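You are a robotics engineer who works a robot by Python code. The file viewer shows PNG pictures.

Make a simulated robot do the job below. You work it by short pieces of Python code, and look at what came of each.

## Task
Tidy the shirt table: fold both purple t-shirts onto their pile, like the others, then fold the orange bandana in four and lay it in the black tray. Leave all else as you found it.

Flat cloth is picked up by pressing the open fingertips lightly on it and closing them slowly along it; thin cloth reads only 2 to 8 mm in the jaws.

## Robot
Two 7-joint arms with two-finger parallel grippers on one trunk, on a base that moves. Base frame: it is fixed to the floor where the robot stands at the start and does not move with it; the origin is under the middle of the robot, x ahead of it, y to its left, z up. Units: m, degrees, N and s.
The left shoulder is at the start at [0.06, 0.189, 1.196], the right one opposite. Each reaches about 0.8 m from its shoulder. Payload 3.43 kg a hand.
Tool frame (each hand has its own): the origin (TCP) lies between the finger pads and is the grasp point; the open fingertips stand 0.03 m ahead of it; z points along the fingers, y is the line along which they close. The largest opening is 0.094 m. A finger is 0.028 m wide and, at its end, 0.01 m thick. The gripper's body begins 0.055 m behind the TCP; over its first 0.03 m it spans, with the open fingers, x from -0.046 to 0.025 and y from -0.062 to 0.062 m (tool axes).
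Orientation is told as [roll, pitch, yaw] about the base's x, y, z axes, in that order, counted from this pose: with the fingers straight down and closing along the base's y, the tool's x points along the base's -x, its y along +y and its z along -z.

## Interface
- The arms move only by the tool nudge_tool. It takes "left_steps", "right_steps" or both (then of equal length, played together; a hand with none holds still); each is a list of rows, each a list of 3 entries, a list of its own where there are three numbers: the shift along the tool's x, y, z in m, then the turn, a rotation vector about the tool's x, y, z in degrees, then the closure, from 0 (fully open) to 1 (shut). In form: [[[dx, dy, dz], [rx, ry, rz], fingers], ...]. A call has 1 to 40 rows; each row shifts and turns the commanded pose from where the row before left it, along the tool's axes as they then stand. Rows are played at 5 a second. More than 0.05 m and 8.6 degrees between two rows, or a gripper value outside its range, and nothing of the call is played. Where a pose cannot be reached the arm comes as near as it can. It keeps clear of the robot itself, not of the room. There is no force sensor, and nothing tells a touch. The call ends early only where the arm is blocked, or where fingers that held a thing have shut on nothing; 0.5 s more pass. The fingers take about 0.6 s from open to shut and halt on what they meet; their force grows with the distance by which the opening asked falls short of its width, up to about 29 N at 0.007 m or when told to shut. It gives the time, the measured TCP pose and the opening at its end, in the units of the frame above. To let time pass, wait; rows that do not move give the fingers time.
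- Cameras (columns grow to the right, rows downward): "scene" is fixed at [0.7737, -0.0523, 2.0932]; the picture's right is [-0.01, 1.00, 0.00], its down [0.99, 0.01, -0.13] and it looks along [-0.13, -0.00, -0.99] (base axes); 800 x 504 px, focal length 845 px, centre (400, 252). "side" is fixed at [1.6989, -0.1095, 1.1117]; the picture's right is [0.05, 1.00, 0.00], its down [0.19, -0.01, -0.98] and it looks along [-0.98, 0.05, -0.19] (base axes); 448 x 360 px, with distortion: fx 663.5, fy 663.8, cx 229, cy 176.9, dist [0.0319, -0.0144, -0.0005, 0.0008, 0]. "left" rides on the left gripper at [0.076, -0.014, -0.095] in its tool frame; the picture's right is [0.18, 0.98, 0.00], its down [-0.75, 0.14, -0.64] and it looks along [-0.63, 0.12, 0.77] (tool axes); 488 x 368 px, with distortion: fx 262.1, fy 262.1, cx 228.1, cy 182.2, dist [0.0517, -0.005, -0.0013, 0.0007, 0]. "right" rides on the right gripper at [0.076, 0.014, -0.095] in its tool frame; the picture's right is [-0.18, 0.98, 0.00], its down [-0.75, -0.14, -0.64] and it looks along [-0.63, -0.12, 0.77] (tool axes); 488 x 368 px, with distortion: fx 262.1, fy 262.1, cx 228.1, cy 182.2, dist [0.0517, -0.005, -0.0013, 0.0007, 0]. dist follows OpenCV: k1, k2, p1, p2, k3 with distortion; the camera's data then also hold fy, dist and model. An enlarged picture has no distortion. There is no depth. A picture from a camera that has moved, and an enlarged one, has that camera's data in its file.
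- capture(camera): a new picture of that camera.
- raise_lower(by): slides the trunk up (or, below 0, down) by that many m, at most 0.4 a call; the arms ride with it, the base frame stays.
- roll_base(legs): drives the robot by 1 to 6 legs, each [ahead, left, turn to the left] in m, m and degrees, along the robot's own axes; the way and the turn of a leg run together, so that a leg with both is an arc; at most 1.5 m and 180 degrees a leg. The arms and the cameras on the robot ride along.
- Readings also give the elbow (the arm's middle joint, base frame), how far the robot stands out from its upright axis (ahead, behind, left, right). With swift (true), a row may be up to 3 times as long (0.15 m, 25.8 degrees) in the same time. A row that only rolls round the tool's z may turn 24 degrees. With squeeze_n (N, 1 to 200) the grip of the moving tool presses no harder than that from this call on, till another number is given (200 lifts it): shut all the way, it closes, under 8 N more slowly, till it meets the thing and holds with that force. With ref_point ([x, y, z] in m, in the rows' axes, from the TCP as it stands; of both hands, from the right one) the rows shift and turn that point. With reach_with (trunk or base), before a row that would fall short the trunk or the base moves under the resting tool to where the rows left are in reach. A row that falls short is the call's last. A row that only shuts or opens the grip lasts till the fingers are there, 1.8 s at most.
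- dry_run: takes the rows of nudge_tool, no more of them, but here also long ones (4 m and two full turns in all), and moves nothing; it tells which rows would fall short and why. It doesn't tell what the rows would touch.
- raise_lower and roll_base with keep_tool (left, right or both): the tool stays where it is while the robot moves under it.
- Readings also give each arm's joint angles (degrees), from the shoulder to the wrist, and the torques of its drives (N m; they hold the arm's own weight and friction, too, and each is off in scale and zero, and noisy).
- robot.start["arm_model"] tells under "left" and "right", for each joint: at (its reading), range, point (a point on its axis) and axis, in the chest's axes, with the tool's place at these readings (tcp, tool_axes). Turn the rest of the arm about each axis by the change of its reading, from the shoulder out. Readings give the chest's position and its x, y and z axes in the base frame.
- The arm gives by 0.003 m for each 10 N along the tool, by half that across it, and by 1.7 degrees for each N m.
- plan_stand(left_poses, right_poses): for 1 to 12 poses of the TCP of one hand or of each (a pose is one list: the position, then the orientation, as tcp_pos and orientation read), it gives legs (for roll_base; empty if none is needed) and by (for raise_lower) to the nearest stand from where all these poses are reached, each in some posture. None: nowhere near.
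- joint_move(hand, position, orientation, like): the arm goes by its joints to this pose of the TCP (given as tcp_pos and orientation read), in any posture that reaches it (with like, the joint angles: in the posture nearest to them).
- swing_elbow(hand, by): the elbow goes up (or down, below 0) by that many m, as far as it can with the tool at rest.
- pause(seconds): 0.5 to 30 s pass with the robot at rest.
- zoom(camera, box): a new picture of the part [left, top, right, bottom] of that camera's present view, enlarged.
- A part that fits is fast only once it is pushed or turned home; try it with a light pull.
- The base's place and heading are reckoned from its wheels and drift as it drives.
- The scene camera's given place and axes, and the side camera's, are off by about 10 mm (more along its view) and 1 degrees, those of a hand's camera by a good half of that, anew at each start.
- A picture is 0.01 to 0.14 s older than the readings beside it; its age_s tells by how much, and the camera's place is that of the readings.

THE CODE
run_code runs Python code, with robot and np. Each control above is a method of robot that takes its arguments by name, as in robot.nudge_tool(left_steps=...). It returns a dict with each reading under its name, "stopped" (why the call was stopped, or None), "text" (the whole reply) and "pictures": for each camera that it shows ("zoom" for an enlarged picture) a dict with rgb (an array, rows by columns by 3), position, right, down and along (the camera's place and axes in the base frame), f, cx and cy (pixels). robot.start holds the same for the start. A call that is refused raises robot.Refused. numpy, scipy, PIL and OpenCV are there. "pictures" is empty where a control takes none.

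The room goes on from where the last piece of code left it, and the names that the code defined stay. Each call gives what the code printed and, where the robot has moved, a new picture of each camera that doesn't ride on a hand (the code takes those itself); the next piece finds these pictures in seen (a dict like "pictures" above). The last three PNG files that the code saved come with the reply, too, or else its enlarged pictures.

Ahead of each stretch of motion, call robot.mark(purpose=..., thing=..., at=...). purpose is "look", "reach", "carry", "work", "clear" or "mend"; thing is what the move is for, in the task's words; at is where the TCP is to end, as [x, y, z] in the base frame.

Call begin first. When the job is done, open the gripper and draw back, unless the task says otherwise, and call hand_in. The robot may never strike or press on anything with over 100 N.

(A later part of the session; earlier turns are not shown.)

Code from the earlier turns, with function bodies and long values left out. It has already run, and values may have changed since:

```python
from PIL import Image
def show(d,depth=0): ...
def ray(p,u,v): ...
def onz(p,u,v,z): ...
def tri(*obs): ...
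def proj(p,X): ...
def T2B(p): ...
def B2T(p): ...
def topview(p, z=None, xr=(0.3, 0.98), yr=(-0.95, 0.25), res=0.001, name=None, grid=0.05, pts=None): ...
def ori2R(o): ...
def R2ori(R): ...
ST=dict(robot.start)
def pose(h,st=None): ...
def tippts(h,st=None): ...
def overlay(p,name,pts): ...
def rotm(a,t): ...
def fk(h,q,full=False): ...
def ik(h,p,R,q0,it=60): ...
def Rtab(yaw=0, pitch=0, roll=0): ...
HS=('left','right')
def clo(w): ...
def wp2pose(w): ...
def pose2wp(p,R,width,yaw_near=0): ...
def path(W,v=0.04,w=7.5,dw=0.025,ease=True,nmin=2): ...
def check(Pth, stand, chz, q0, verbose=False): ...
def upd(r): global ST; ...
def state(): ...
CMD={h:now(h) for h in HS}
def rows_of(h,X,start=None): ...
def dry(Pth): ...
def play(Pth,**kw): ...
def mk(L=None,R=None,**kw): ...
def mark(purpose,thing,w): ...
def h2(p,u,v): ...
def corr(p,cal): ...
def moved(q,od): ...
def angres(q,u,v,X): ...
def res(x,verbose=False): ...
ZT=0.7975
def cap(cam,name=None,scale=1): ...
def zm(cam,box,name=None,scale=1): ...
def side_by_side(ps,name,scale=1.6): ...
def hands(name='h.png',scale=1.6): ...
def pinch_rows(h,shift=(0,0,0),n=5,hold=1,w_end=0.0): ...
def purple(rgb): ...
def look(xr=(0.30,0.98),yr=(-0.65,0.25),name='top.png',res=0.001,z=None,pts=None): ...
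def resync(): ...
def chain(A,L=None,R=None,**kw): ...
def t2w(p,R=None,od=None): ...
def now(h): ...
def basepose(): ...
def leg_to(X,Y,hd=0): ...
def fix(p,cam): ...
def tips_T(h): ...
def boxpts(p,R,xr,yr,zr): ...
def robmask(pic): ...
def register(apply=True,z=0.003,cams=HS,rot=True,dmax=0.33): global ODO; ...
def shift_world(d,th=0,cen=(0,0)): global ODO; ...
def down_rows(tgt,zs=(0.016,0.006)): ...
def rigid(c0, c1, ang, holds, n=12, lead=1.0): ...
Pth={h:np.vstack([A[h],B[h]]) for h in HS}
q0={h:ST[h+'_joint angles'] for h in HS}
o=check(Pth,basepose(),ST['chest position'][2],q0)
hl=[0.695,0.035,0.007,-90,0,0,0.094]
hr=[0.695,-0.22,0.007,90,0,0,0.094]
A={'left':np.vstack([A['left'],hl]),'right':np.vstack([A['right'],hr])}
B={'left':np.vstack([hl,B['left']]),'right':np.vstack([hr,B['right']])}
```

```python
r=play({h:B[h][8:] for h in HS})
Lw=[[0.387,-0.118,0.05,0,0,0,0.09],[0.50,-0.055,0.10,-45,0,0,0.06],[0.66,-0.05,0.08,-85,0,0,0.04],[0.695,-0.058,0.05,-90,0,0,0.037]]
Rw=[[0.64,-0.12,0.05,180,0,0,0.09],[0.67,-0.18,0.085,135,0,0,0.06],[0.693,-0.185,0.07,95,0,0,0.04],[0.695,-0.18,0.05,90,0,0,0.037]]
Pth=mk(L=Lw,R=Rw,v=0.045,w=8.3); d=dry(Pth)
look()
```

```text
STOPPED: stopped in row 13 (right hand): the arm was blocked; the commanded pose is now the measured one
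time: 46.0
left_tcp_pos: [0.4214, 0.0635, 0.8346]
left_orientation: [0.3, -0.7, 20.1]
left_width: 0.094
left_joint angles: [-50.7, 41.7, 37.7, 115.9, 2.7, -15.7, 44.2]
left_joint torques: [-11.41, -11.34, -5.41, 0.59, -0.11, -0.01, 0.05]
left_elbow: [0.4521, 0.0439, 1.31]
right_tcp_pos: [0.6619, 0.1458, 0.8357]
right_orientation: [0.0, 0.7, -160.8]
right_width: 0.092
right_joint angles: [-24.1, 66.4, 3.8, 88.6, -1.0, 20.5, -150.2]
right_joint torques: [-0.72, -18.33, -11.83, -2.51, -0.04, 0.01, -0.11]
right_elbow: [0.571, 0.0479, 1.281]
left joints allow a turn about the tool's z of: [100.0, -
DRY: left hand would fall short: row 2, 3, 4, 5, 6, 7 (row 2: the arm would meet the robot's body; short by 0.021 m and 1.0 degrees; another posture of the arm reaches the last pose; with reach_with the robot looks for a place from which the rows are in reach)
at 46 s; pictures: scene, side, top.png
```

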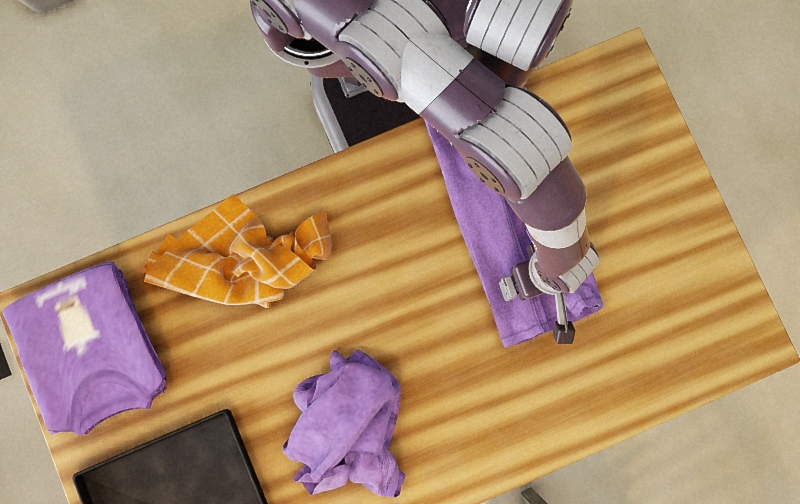

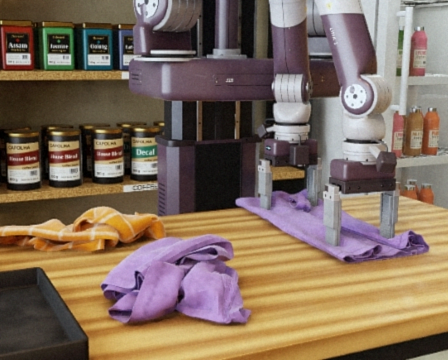

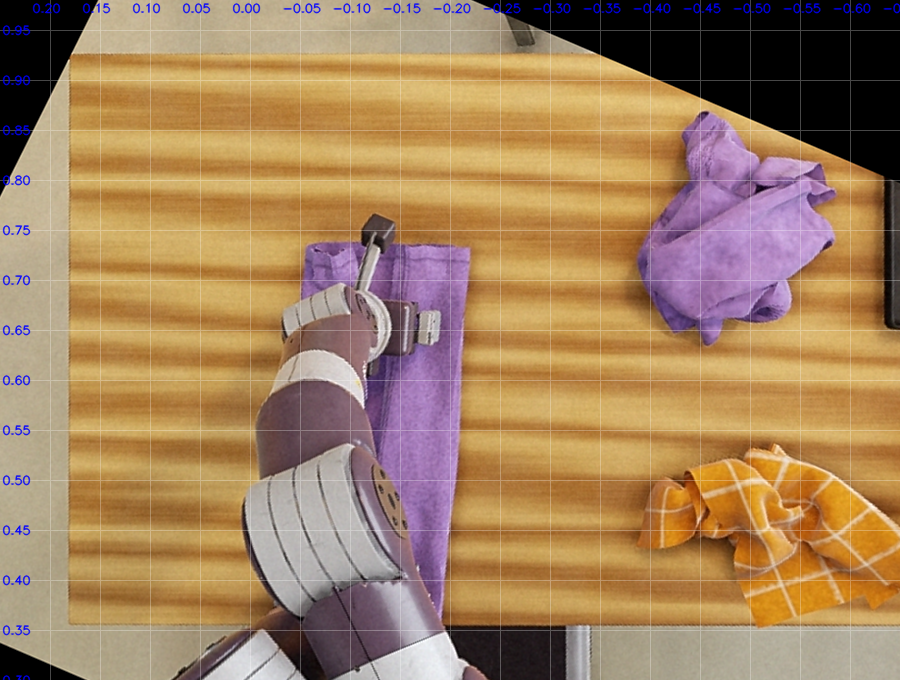

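```python
print(r['text'])
for h in HS: print(h,'elbow',B2T(t2w(ST[h+'_elbow'])))
a=zm('scene',[330,0,630,190],'z1.png'); b=zm('side',[200,0,448,200],'z2.png',2)
r2=upd(robot.pause(seconds=0.5)); state()
hands('z3.png')
```

```text
time: 46.0
left_tcp_pos: [0.4214, 0.0635, 0.8346]
left_orientation: [0.3, -0.7, 20.1]
left_width: 0.094
left_joint angles: [-50.7, 41.7, 37.7, 115.9, 2.7, -15.7, 44.2]
left_joint torques: [-11.41, -11.34, -5.41, 0.59, -0.11, -0.01, 0.05]
left_elbow: [0.4521, 0.0439, 1.31]
right_tcp_pos: [0.6619, 0.1458, 0.8357]
right_orientation: [0.0, 0.7, -160.8]
right_width: 0.092
right_joint angles: [-24.1, 66.4, 3.8, 88.6, -1.0, 20.5, -150.2]
right_joint torques: [-0.72, -18.33, -11.83, -2.51, -0.04, 0.01, -0.11]
right_elbow: [0.571, 0.0479, 1.281]
left joints allow a turn about the tool's z of: [100.0, -290.0]
right joints allow a turn about the tool's z of: [320.0, -20.0]
trunk travel left (down, up): [-0.769, 0.221]
robot x, y, heading: [0.2352, -0.0304, 24.0]
stands out: [0.57, 0.26, 0.28, 0.28]
chest position: [0.236, -0.0314, 1.1962]
chest axes: [[0.9142, 0.4053, -0.0012], [-0.4053, 0.9142, 0.0003], [0.0013, 0.0002, 1.0]]
stopped in row 13 (right hand): the arm was blocked; the commanded pose is now the measured one
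left elbow [ 0.4222 -0.1391  1.31  ]
right elbow [ 0.5323 -0.1841  1.281 ]
t 46.8 base [ 0.194 -0.118 -0.133] chest z 1.1962
left [ 0.4026 -0.1087  0.0071 -4.131   0.7126  0.149   0.094 ] q [-50.7, 41.7, 37.7, 115.9, 2.6, -15.7, 44.3] tau [-9.71, -11.35, -5.87, 0.23, -0.05, 0.09, -0.01]
right [  0.6557  -0.132    0.0082 175.0665   0.6974  -0.0602   0.092 ] q [-24.1, 66.4, 3.8, 88.5, -1.0, 20.6, -150.3] tau [-1.56, -19.52, -11.65, -2.4, -0.04, -0.03, -0.1]
at 47 s; pictures: scene, side, z1.png, z2.png, z3.png
```

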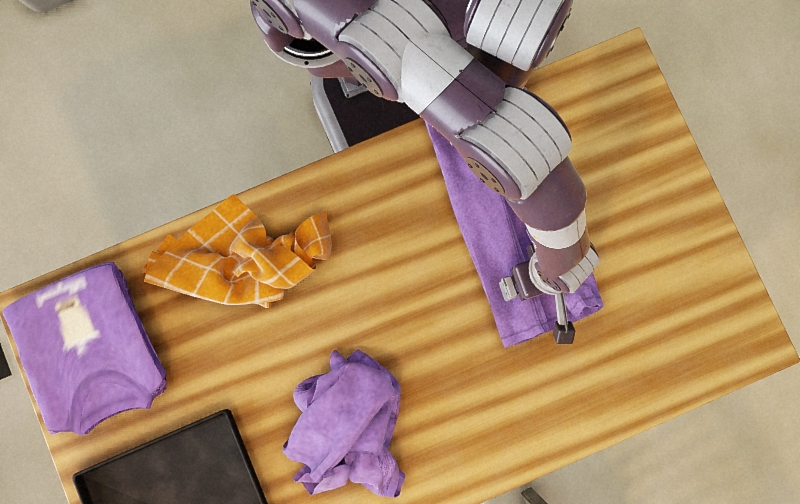

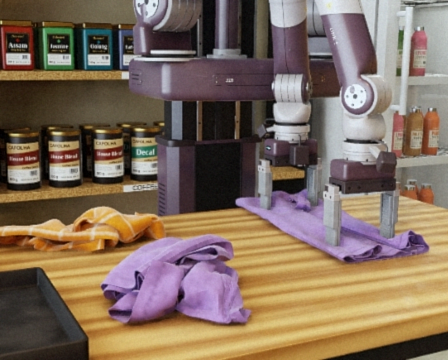

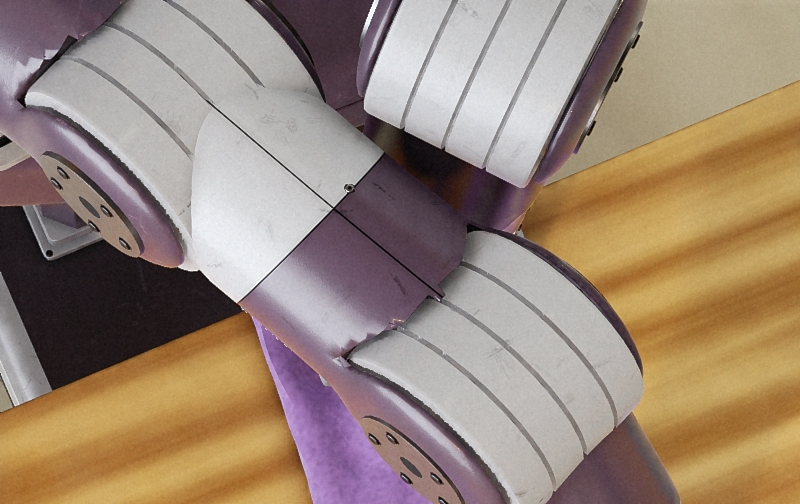

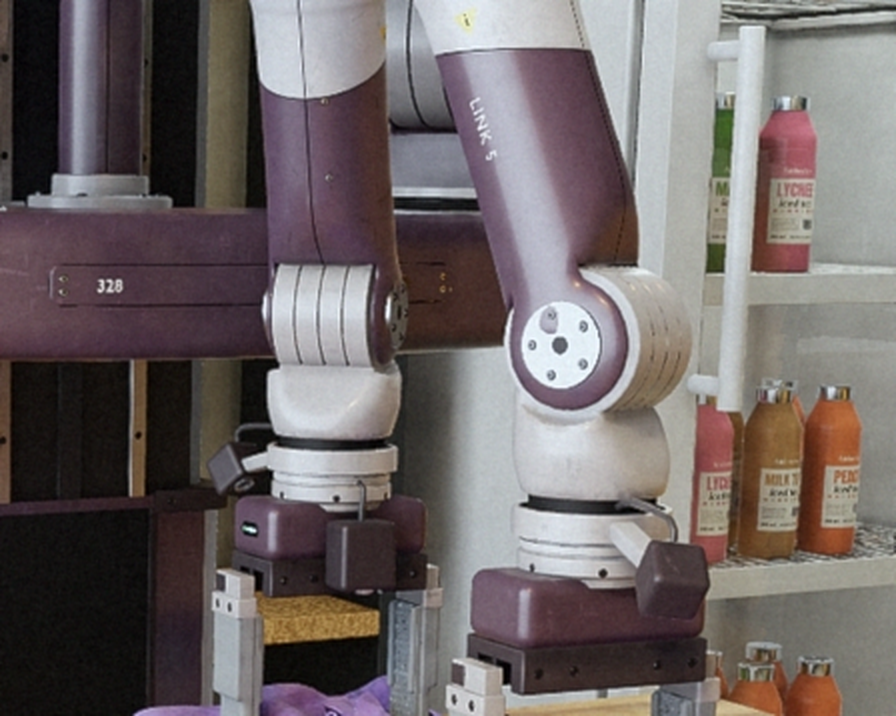

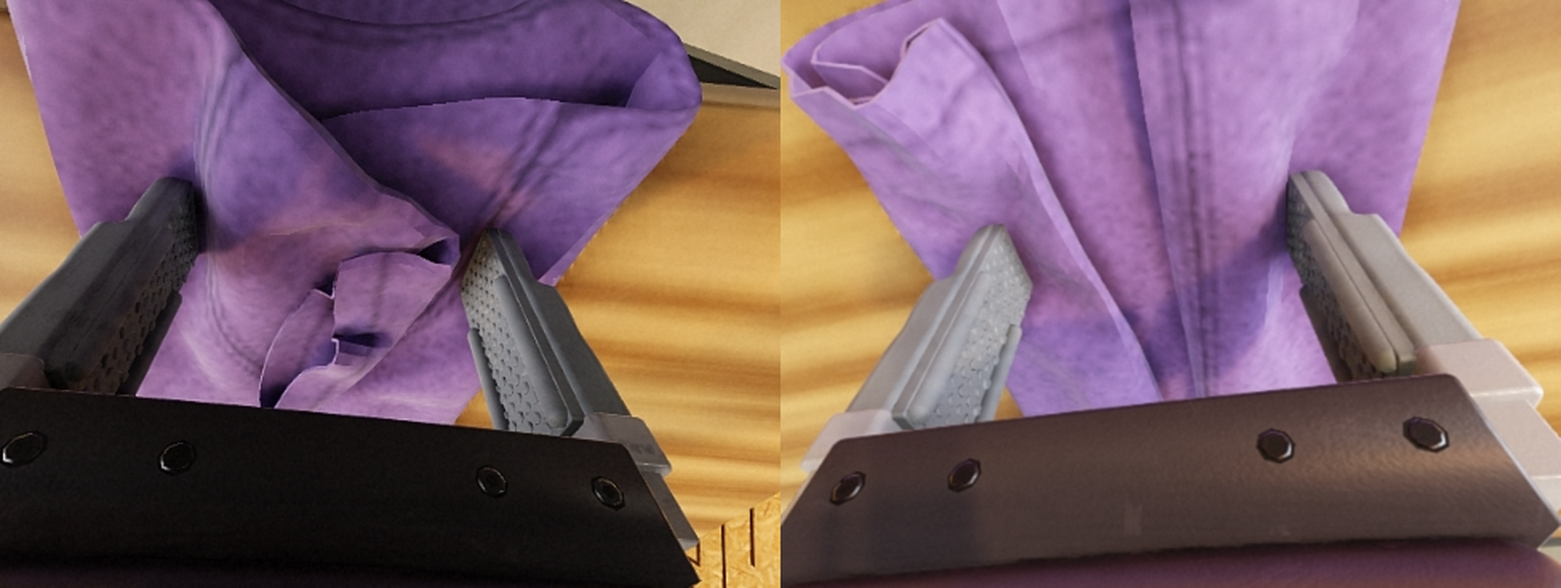

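```python
resync()
def armpts(h,q):
    t,Rt,P,A=fk(h,q,True)
    # the elbow's and other hinges' points are moved into the arm's plane by the model already
    S_=[P[1],P[2],P[3],P[5],t-0.055*Rt[:,2]]
    pts=np.vstack([np.linspace(a,b,8) for a,b in zip(S_[:-1],S_[1:])])
    rad=np.r_[np.full(16,0.06),np.linspace(0.06,0.043,8),np.full(8,0.043)]
    ex=[(t+Rt@np.array(v),r_) for v,r_ in (([0.085,-0.014 if h=='left' else 0.014,-0.11],0.025),([-0.035,0,-0.09],0.022),([0,0.045,-0.075],0.028),([0,-0.045,-0.075],0.028),([0,0,0.01],0.02))]
    return np.vstack([pts,[e[0] for e in ex]]),np.r_[rad,[e[1] for e in ex]]
def gap(qL,qR):
    a,ra=armpts('left',qL); b,rb=armpts('right',qR)
    D=np.linalg.norm(a[:,None]-b[None],axis=2)-ra[:,None]-rb[None]; i=np.unravel_index(D.argmin(),D.shape); return D.min(),i
def chestgap(h,q):
    a,ra=armpts(h,q); a,ra=a[16:],ra[16:]
    def boxd(lo,hi): return (np.linalg.norm(np.maximum(np.maximum(lo-a,a-hi),0),axis=1)-ra).min()
    return min(boxd(np.array([-0.1,-0.26,-0.19]),np.array([0.125,0.26,-0.10])),boxd(np.array([-0.2,-0.12,-1]),np.array([0.0,0.12,0.4])))
def sim(Pth,stand=None,chz=None,q0=None,quiet=False):
    n=len(next(iter(Pth.values()))); P={h:(Pth[h] if h in Pth else np.tile(CMD[h],(n,1))) for h in HS}
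    o=check(P,stand or basepose(),chz or ST['chest position'][2],q0 or {h:ST[h+'_joint angles'] for h in HS})
    g=np.array([gap(a,b)[0] for a,b in zip(o['left'][1],o['right'][1])]); cg={h:min(chestgap(h,q) for q in o[h][1]) for h in HS}
    if not quiet: print('SIM n',n,'ik',{h:round(float(o[h][0].max()),4) for h in HS},'arm gap',np.round(g,3) if n<16 else (round(float(g.min()),3),int(g.argmin())),'chest gap',{h:round(float(v),3) for h,v in cg.items()})
    return o,g,cg
print('now',gap(ST['left_joint angles'],ST['right_joint angles']),chestgap('left',ST['left_joint angles']))
l0=CMD['left'].copy(); r0=CMD['right'].copy(); r0[2]=0.0055; r0[4]=0; r0[6]=0.094
u=np.array([np.cos(np.radians(-5)),np.sin(np.radians(-5))])
r1=r0.copy(); r1[:2]-=0.01*u; r2_=r0.copy(); r2_[:2]-=0.022*u
XL=np.array([[0.404,-0.105,0.022,-4,0,0,0.094],[0.41,-0.092,0.05,-6,0,0,0.094],[0.425,-0.06,0.075,-12,0,0,0.09],[0.45,-0.03,0.09,-19,0,0,0.085],[0.485,-0.005,0.098,-27,0,0,0.08]])
XR=np.array([r0,r0,r1,r2_,r2_])
A={'left':XL,'right':XR}; sim(A); dry(A)
```

```text
now (np.float64(-0.025864641686039032), (np.int64(17), np.int64(11))) 0.036069778927203436
SIM n 5 ik {'left': 0.0003, 'right': 0.0002} arm gap [-0.016  0.005  0.033  0.056  0.075] chest gap {'left': -0.006, 'right': 0.212}
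DRY: left hand would fall short: row 3, 4, 5 (row 3: the arm would meet the robot's body; short by 0.042 m and 6.0 degrees; another posture of the arm reaches the last pose; with reach_with the robot looks for a place from which the rows are in reach)
at 47 s; pictures: scene, side
```

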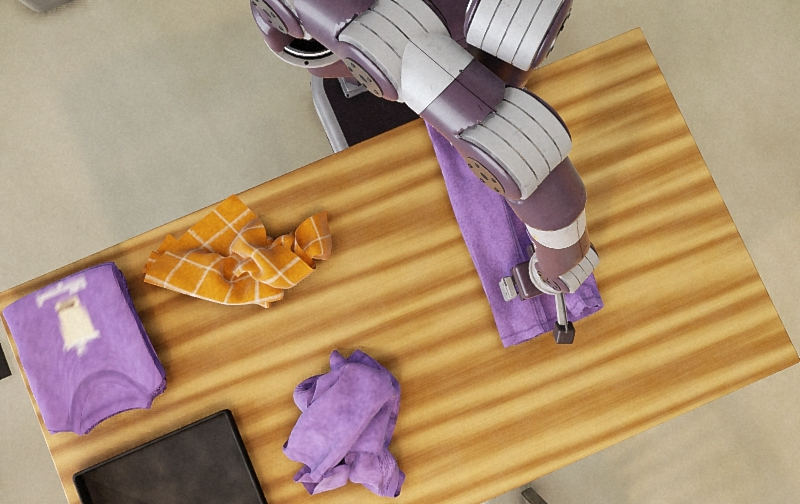

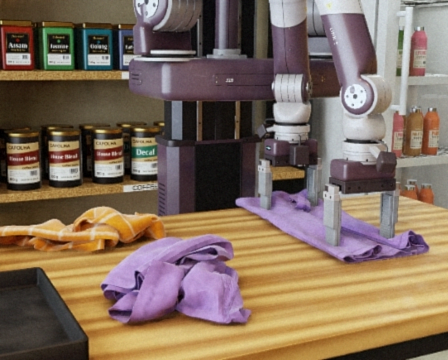

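```python
XL=np.array([[0.405,-0.104,0.022,-5,0,0,0.094],[0.418,-0.088,0.042,-10,0,0,0.094],[0.445,-0.055,0.052,-18,0,0,0.09],[0.478,-0.025,0.06,-26,0,0,0.085],[0.515,-0.005,0.068,-34,0,0,0.08]])
A={'left':XL,'right':XR}
Pth=chain(A,L=[[0.56,0.0,0.075,-48,0,0,0.07],[0.64,-0.02,0.075,-75,0,0,0.05],[0.685,-0.06,0.055,-95,0,0,0.037]],
            R=[[r2_[0],r2_[1]-0.003,0.045,172,0,0,0.094],[0.66,-0.20,0.075,130,0,0,0.06],[0.68,-0.20,0.055,85,0,0,0.037]],v=0.045,w=8.3)
o,g,cg=sim(Pth); print(np.round(g,3)); d=dry(Pth)
if 'every row' in d['text'] and g[3:].min()>0.0:
    mark('mend','flat purple t-shirt',Pth['left'][-1])
    r=play(Pth); hands('z1.png'); look(xr=(0.22,0.9))
```

```text
SIM n 19 ik {'left': 0.0003, 'right': 0.0002} arm gap (-0.015, 0) chest gap {'left': 0.005, 'right': 0.212}
[-0.015  0.004  0.026  0.047  0.067  0.066  0.049  0.039  0.045  0.055
  0.066  0.074  0.074  0.065  0.056  0.047  0.039  0.03   0.026]
DRY: every row is in reach
left cmd [  0.685  -0.06    0.055 -95.      0.      0.      0.037] err mm [-0.3 -1.7 -2.8] deg [-0.2 -0.4 -0.1] w 0.0371 tau [-0.98, -23.34, -12.48, -4.13]
right cmd [ 0.68  -0.2    0.055 85.     0.     0.     0.037] err mm [ 0.6 -0.3 -0.4] deg [ 0.1 -0.  -0.1] w 0.038 tau [-1.4, -20.49, -12.81, -2.71]
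at 51 s; pictures: scene, side, z1.png, top.png
```

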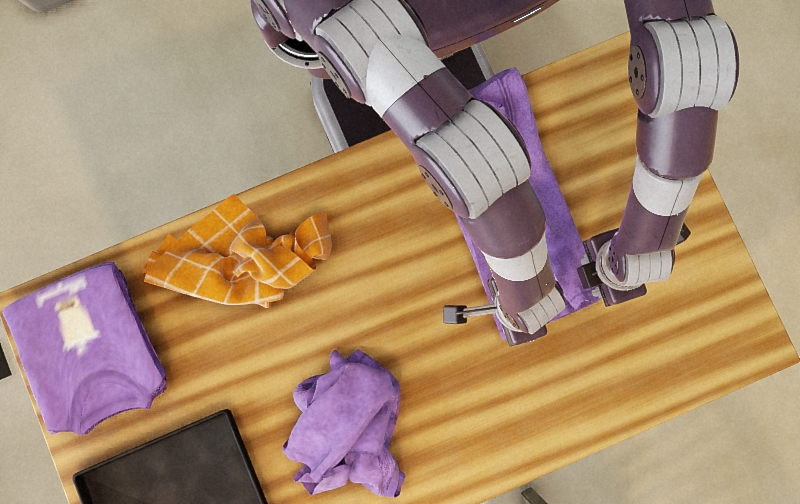

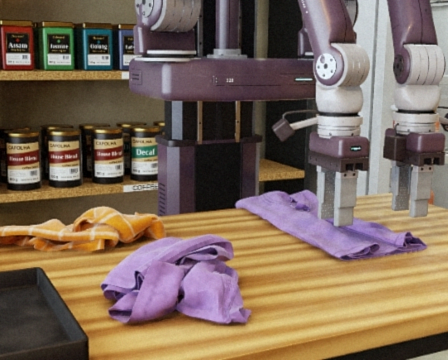

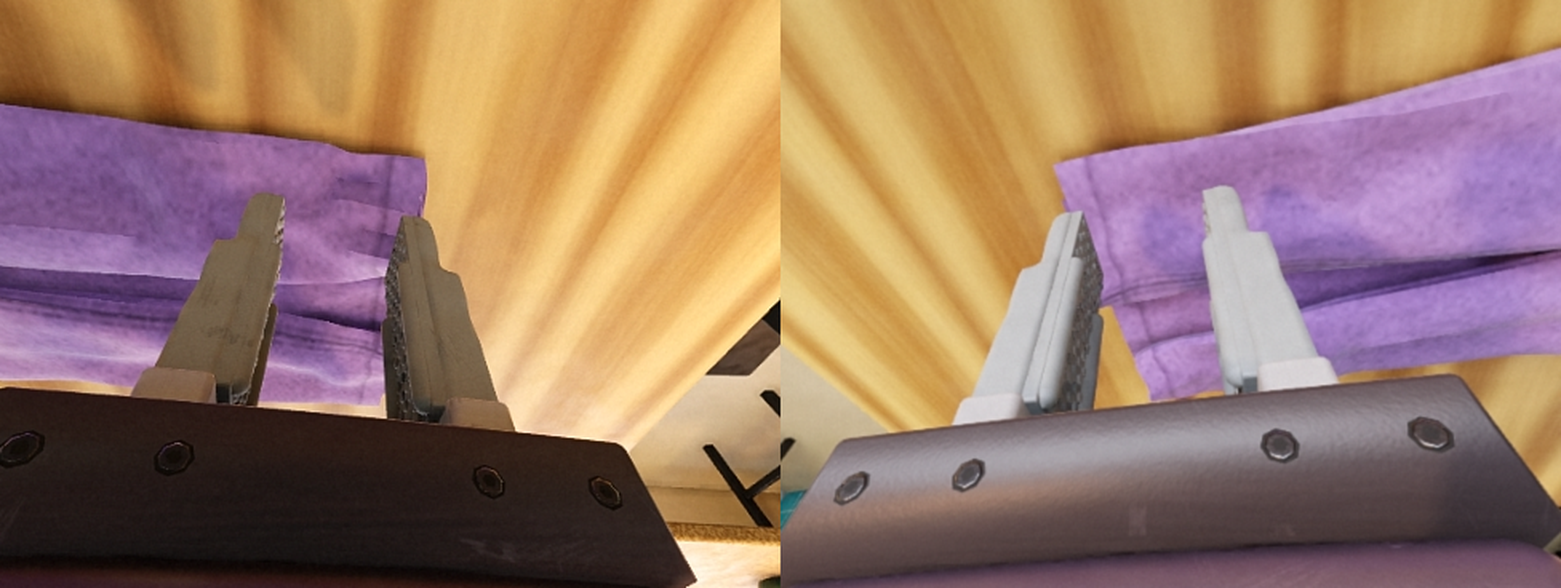

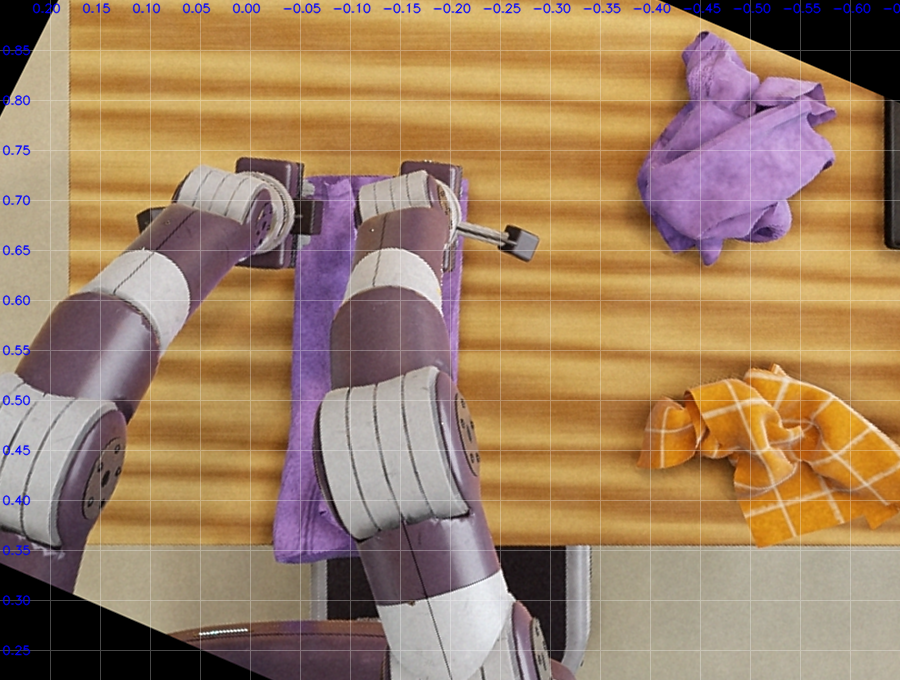

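```python
def resync():
    for h in HS:
        w=now(h); w[6]=CMD[h][6]; w[0]+=0.0007; w[2]-=0.0003; CMD[h]=w
resync()
def handtop(h,name,r=0.14,z=0.007,res=0.0005,pts=None):
    w=now(h); topview(cap(h),xr=(w[0]-r,w[0]+r),yr=(w[1]-r,w[1]+r),res=res,name=name,pts=tips_T(h) if pts is None else pts,z=ZT+z)
def handtops(name='ht.png',**kw):
    handtop('left','_a.png',**kw); handtop('right','_b.png',**kw)
    a,b=Image.open('_a.png'),Image.open('_b.png'); o=Image.new('RGB',(a.width+b.width+10,max(a.height,b.height))); o.paste(a,(0,0)); o.paste(b,(a.width+10,0)); 
    import os; os.remove('_a.png'); os.remove('_b.png'); o.save(name)
handtops('z1.png'); a=zm('scene',[420,40,600,160],'z2.png'); b=zm('side',[225,170,440,280],'z3.png',2)
```

```text
at 51 s; pictures: z1.png, z2.png, z3.png
```

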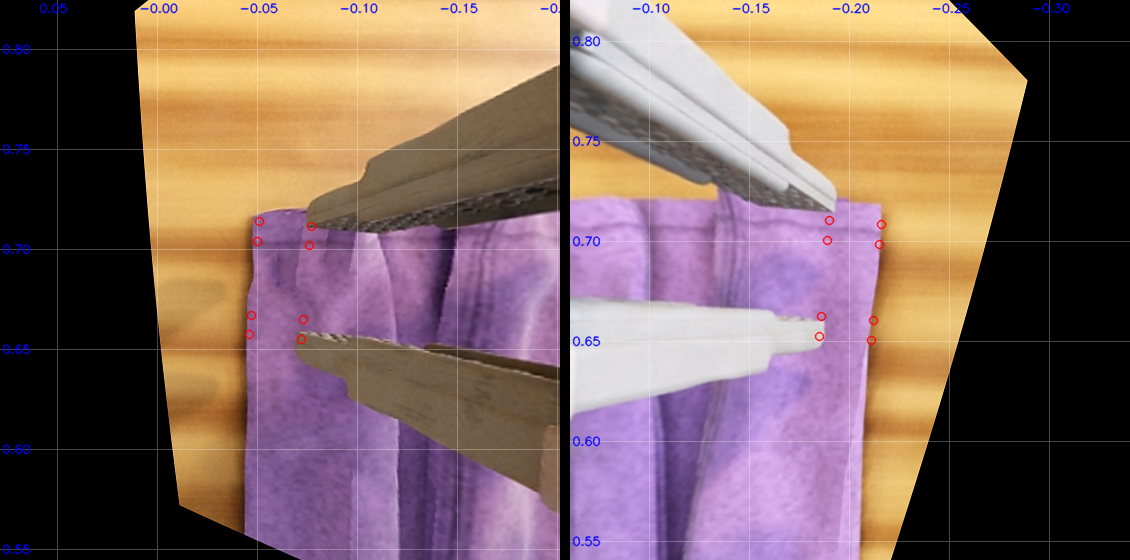

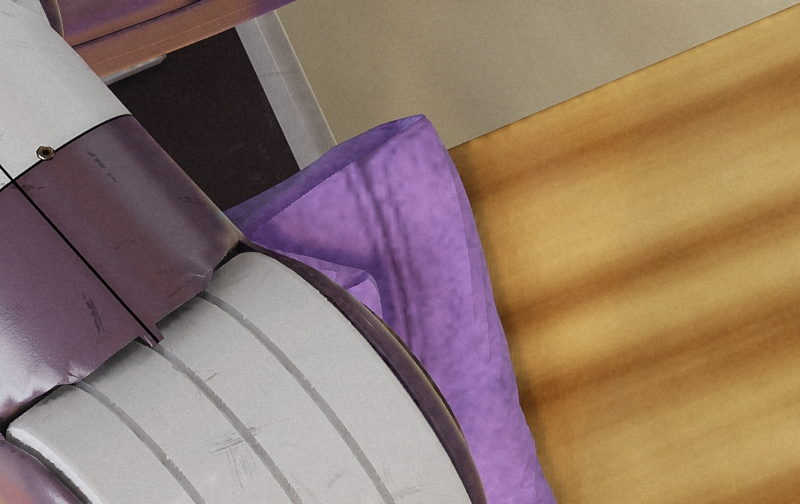

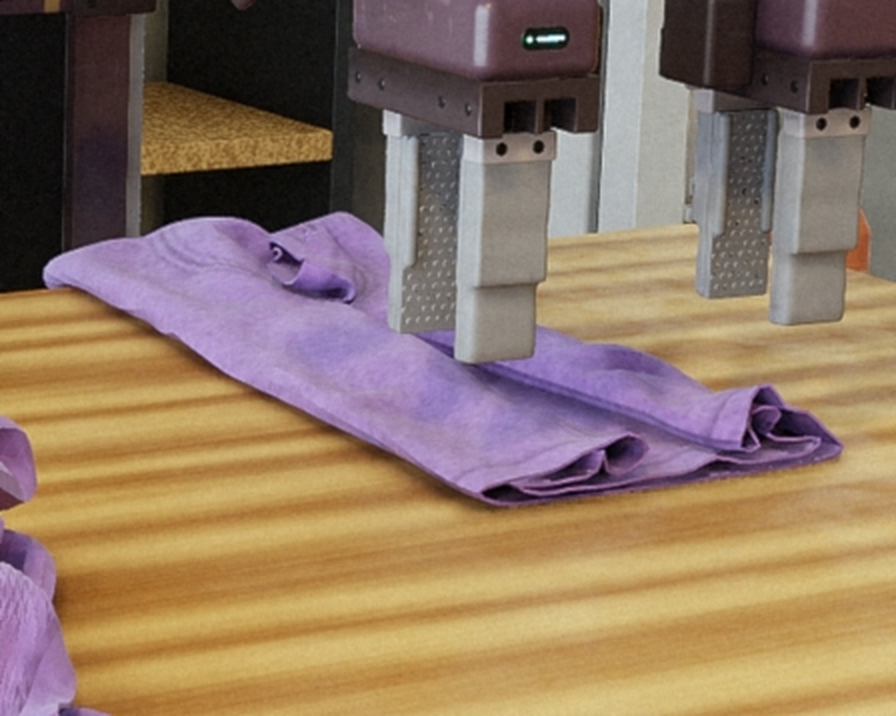

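```python
gl=[0.690,-0.065,0.004,-93,0,0,0.037]; gr=[0.689,-0.198,0.0045,87,0,0,0.037]
mark('reach','flat purple t-shirt',gl)
A={'left':np.array(down_rows(gl,(0.02,0.007))+[gl]),'right':np.array(down_rows(gr,(0.02,0.007))+[gr])}
o,g,cg=sim(A)
r=play(A)
e={h:(now(h)-CMD[h])[2] for h in HS}; print(e)
if all(0.0012<v<0.007 for v in e.values()):
    r=play({'left':pinch_rows('left',(-0.014,0.001,0)),'right':pinch_rows('right',(-0.014,0.001,0))})
hands('z1.png'); b=zm('side',[225,170,440,280],'z3.png',2)
```

```text
SIM n 4 ik {'left': 0.0002, 'right': 0.0002} arm gap [0.019 0.019 0.019 0.019] chest gap {'left': 0.221, 'right': 0.23}
left cmd [  0.69   -0.065   0.004 -93.      0.      0.      0.037] err mm [-1.2  0.4  1.3] deg [-0.   0.1  0.1] w 0.0371 tau [-1.06, -21.92, -11.81, -3.71]
right cmd [ 0.689  -0.198   0.0045 87.      0.      0.      0.037 ] err mm [-0.5  0.8  2. ] deg [-0.   0.   0.2] w 0.0368 tau [-0.47, -17.77, -10.13, -2.11]
{'left': np.float64(0.0013000913851330988), 'right': np.float64(0.0020001827702663165)}
left cmd [  0.676  -0.064   0.004 -93.      0.      0.      0.   ] err mm [-0.6  0.8  1.3] deg [-0.   0.2 -0. ] w 0.009 tau [-0.94, -20.75, -10.85, -2.92]
right cmd [ 0.675  -0.197   0.0045 87.      0.      0.      0.    ] err mm [0.3 1.2 2.3] deg [-0.1  0.4  0.1] w 0.0083 tau [-0.96, -16.54, -9.19, -1.42]
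at 54 s; pictures: scene, side, z1.png, z3.png
```

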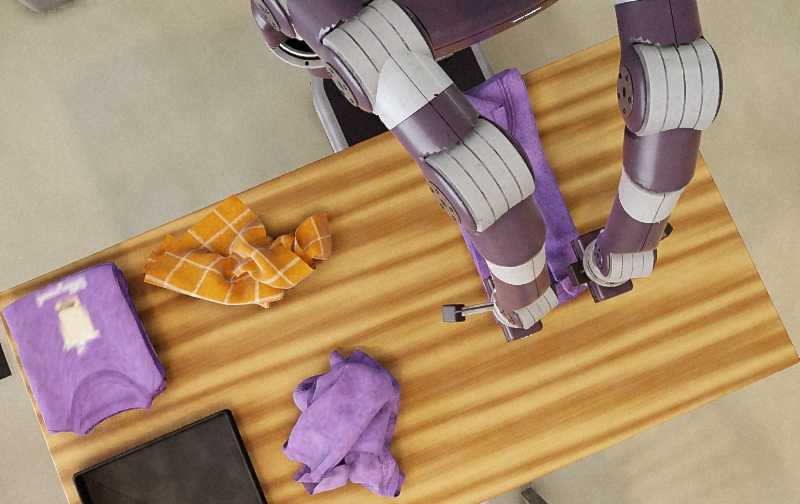

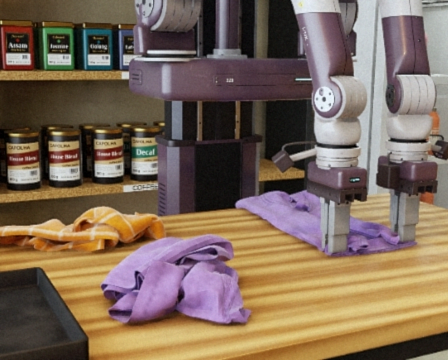

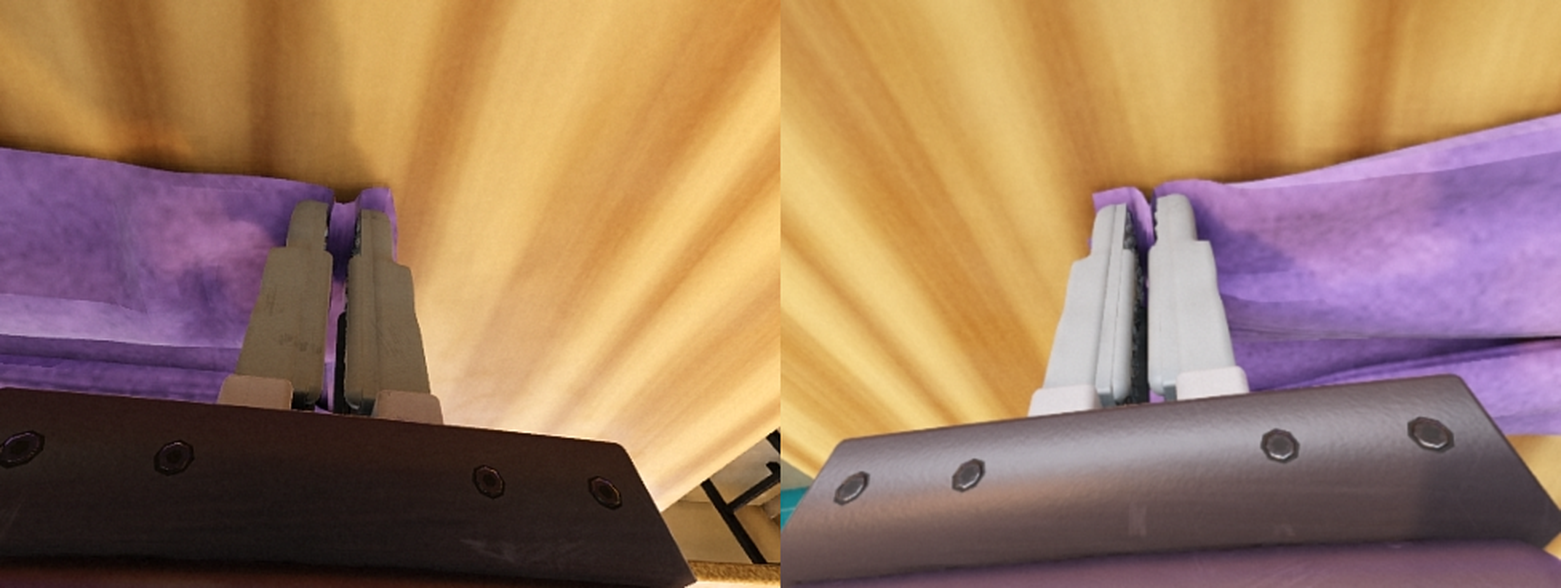

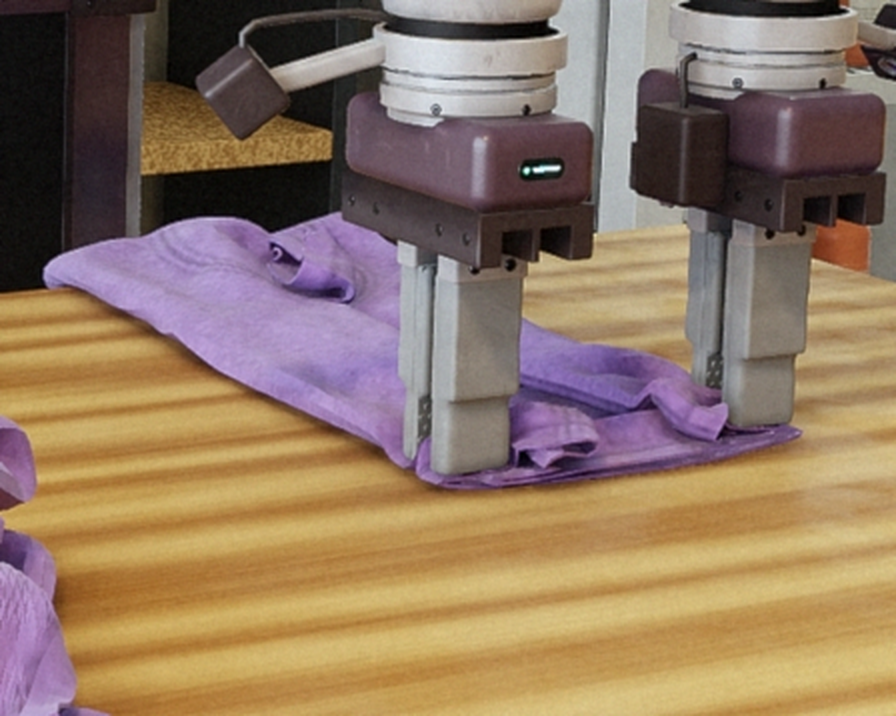

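```python
Pth=mk(L=[[0.66,-0.063,0.055,-93,3,0,0],[0.592,-0.058,0.125,-93,15,0,0]],R=[[0.659,-0.196,0.055,87,3,0,0],[0.589,-0.191,0.125,87,15,0,0]],v=0.04)
o,g,cg=sim(Pth); d=dry(Pth)
if 'every row' in d['text'] and g.min()>0:
    mark('work','flat purple t-shirt',[0.367,-0.045,0.025,-93,35,0,0])
    r=play(Pth)
    r=upd(robot.roll_base(legs=[[-0.19,0.008,0.0]])); resync(); state()
    hands('z1.png'); look(xr=(0.22,0.9)); b=zm('side',[205,130,440,280],'z3.png',2)
```

```text
SIM n 5 ik {'left': 0.0003, 'right': 0.0002} arm gap [0.019 0.019 0.019 0.019 0.019] chest gap {'left': 0.165, 'right': 0.163}
DRY: every row is in reach
left cmd [  0.592  -0.058   0.125 -93.     15.      0.      0.   ] err mm [-2.5  0.6  1.2] deg [-0.  -0.2  0.1] w 0.0087 tau [-1.32, -13.27, -12.57, -3.72]
right cmd [ 0.589 -0.191  0.125 87.    15.     0.     0.   ] err mm [-2.2  1.8  0.5] deg [-0.  -0.3 -0.2] w 0.0075 tau [-1.18, -13.27, -11.96, -2.26]
t 58.0 base [-0.    -0.107 -0.533] chest z 1.1962
left [  0.3971  -0.0494   0.127  -93.4541  15.2144  -0.2063   0.0087] q [-24.7, 7.1, 56.2, 97.1, -47.4, 8.5, -21.8] tau [-0.76, -13.3, -12.55, -4.38, 0.0, -0.13, -0.05]
right [ 0.3936 -0.1811  0.1262 86.6558 14.8097 -0.2548  0.0075] q [-23.9, 8.0, 54.5, 98.9, -49.9, 7.9, -14.4] tau [-0.2, -12.54, -12.4, -2.66, -0.03, -0.01, -0.16]
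at 58 s; pictures: scene, side, z1.png, top.png, z3.png
```

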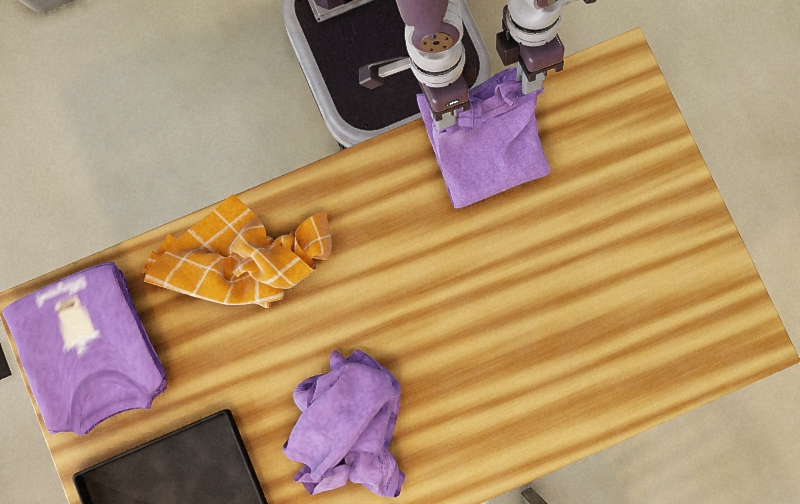

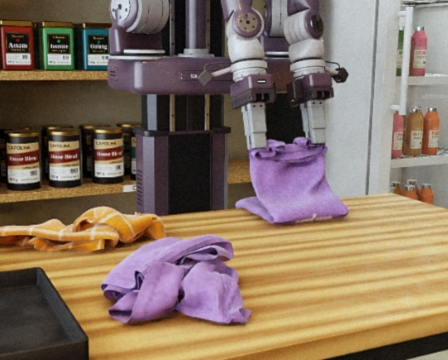

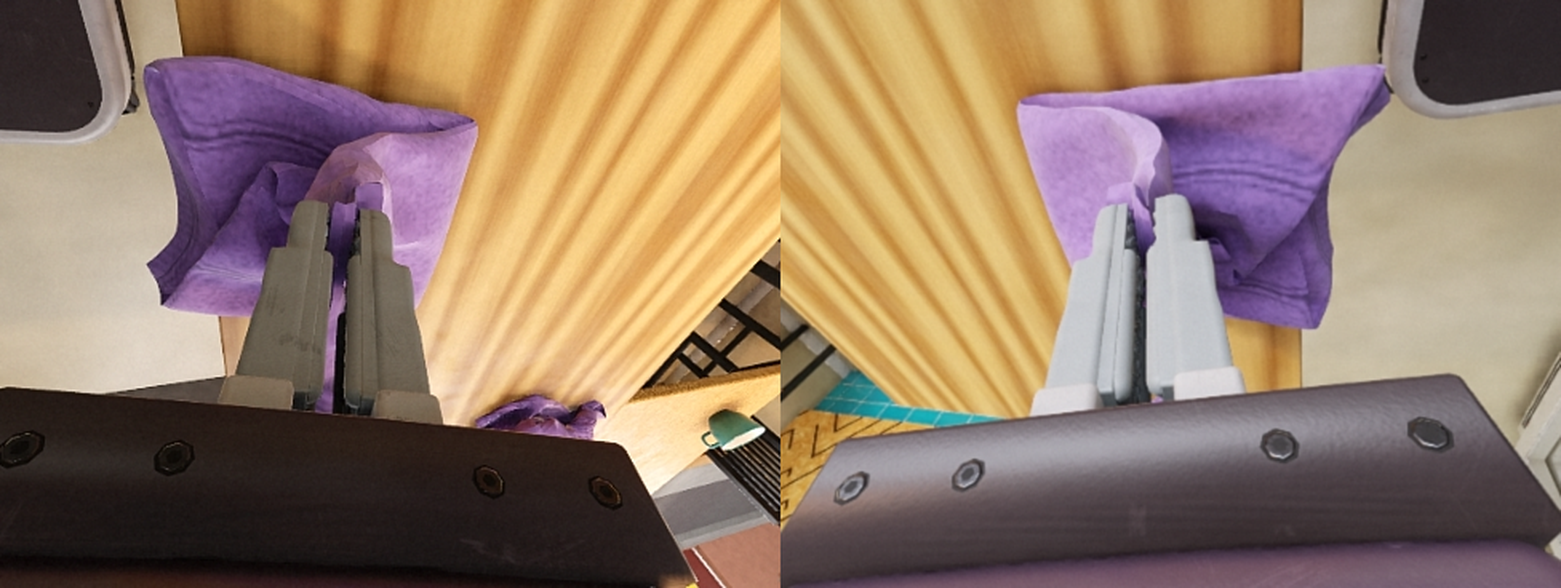

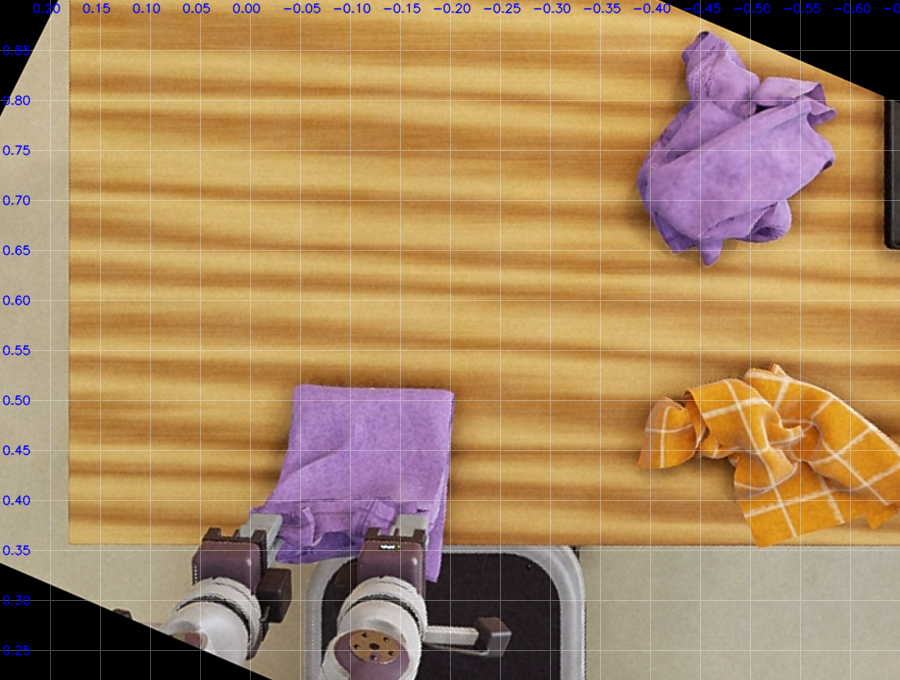

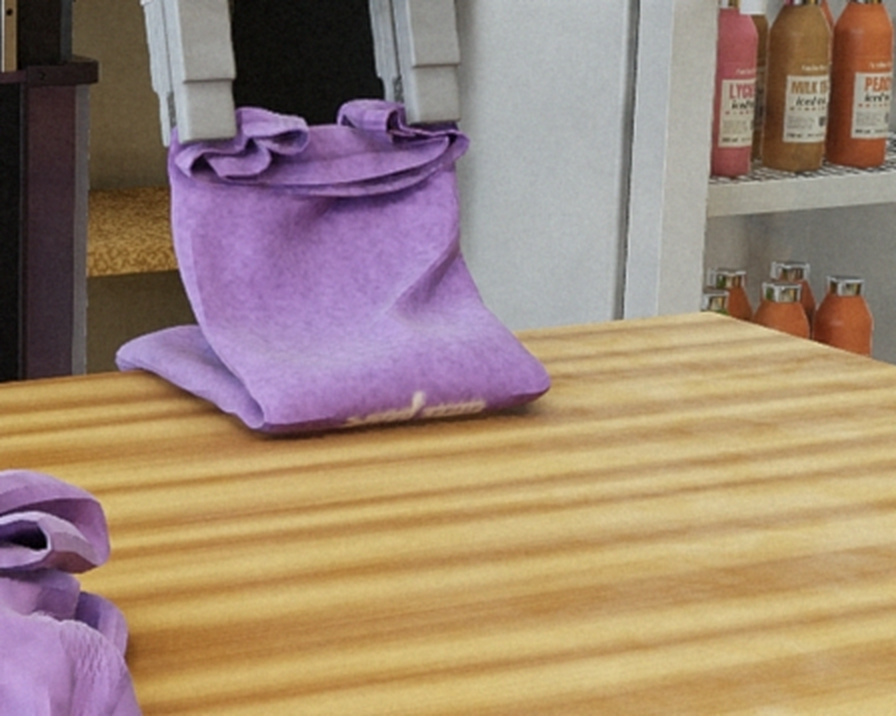

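```python
register()
Pth=mk(L=[[0.385,-0.047,0.06,-93.5,16,0,0],[0.392,-0.046,0.022,-93.5,15,0,0]],R=[[0.380,-0.179,0.06,86.5,16,0,0],[0.388,-0.178,0.022,86.5,15,0,0]],v=0.035)
Pth={'left':np.vstack([Pth['left'],[0.392,-0.046,0.011,-93.5,15,0,0]]),'right':np.vstack([Pth['right'],[0.388,-0.178,0.011,86.5,15,0,0]])}
o,g,cg=sim(Pth); d=dry(Pth)
if 'every row' in d['text'] and g.min()>0:
    r=play(Pth); hands('z1.png'); look(xr=(0.22,0.9)); b=zm('side',[205,130,440,280],'z3.png',2)
```

```text
left shift mm [9.5 1.6] ncc 0.578 20217
right shift mm [ 8.4 -1.5] ncc 0.624 18786
joint [ 8.5 -0.1] -0.05907535277756818 0.5858326685973492
SIM n 6 ik {'left': 0.0002, 'right': 0.0003} arm gap [0.018 0.018 0.018 0.018 0.018 0.018] chest gap {'left': 0.108, 'right': 0.106}
DRY: every row is in reach
left cmd [  0.392  -0.046   0.011 -93.5    15.      0.      0.   ] err mm [-0.7 -0.1  2.5] deg [ 0.1  0.1 -0.2] w 0.0086 tau [-1.3, -8.7, -7.25, -1.57]
right cmd [ 0.388 -0.178  0.011 86.5   15.     0.     0.   ] err mm [-0.7  0.8  3.9] deg [-0.   0.1  0.4] w 0.0078 tau [-0.75, -7.83, -6.74, -0.89]
at 60 s; pictures: scene, side, z1.png, top.png, z3.png
```

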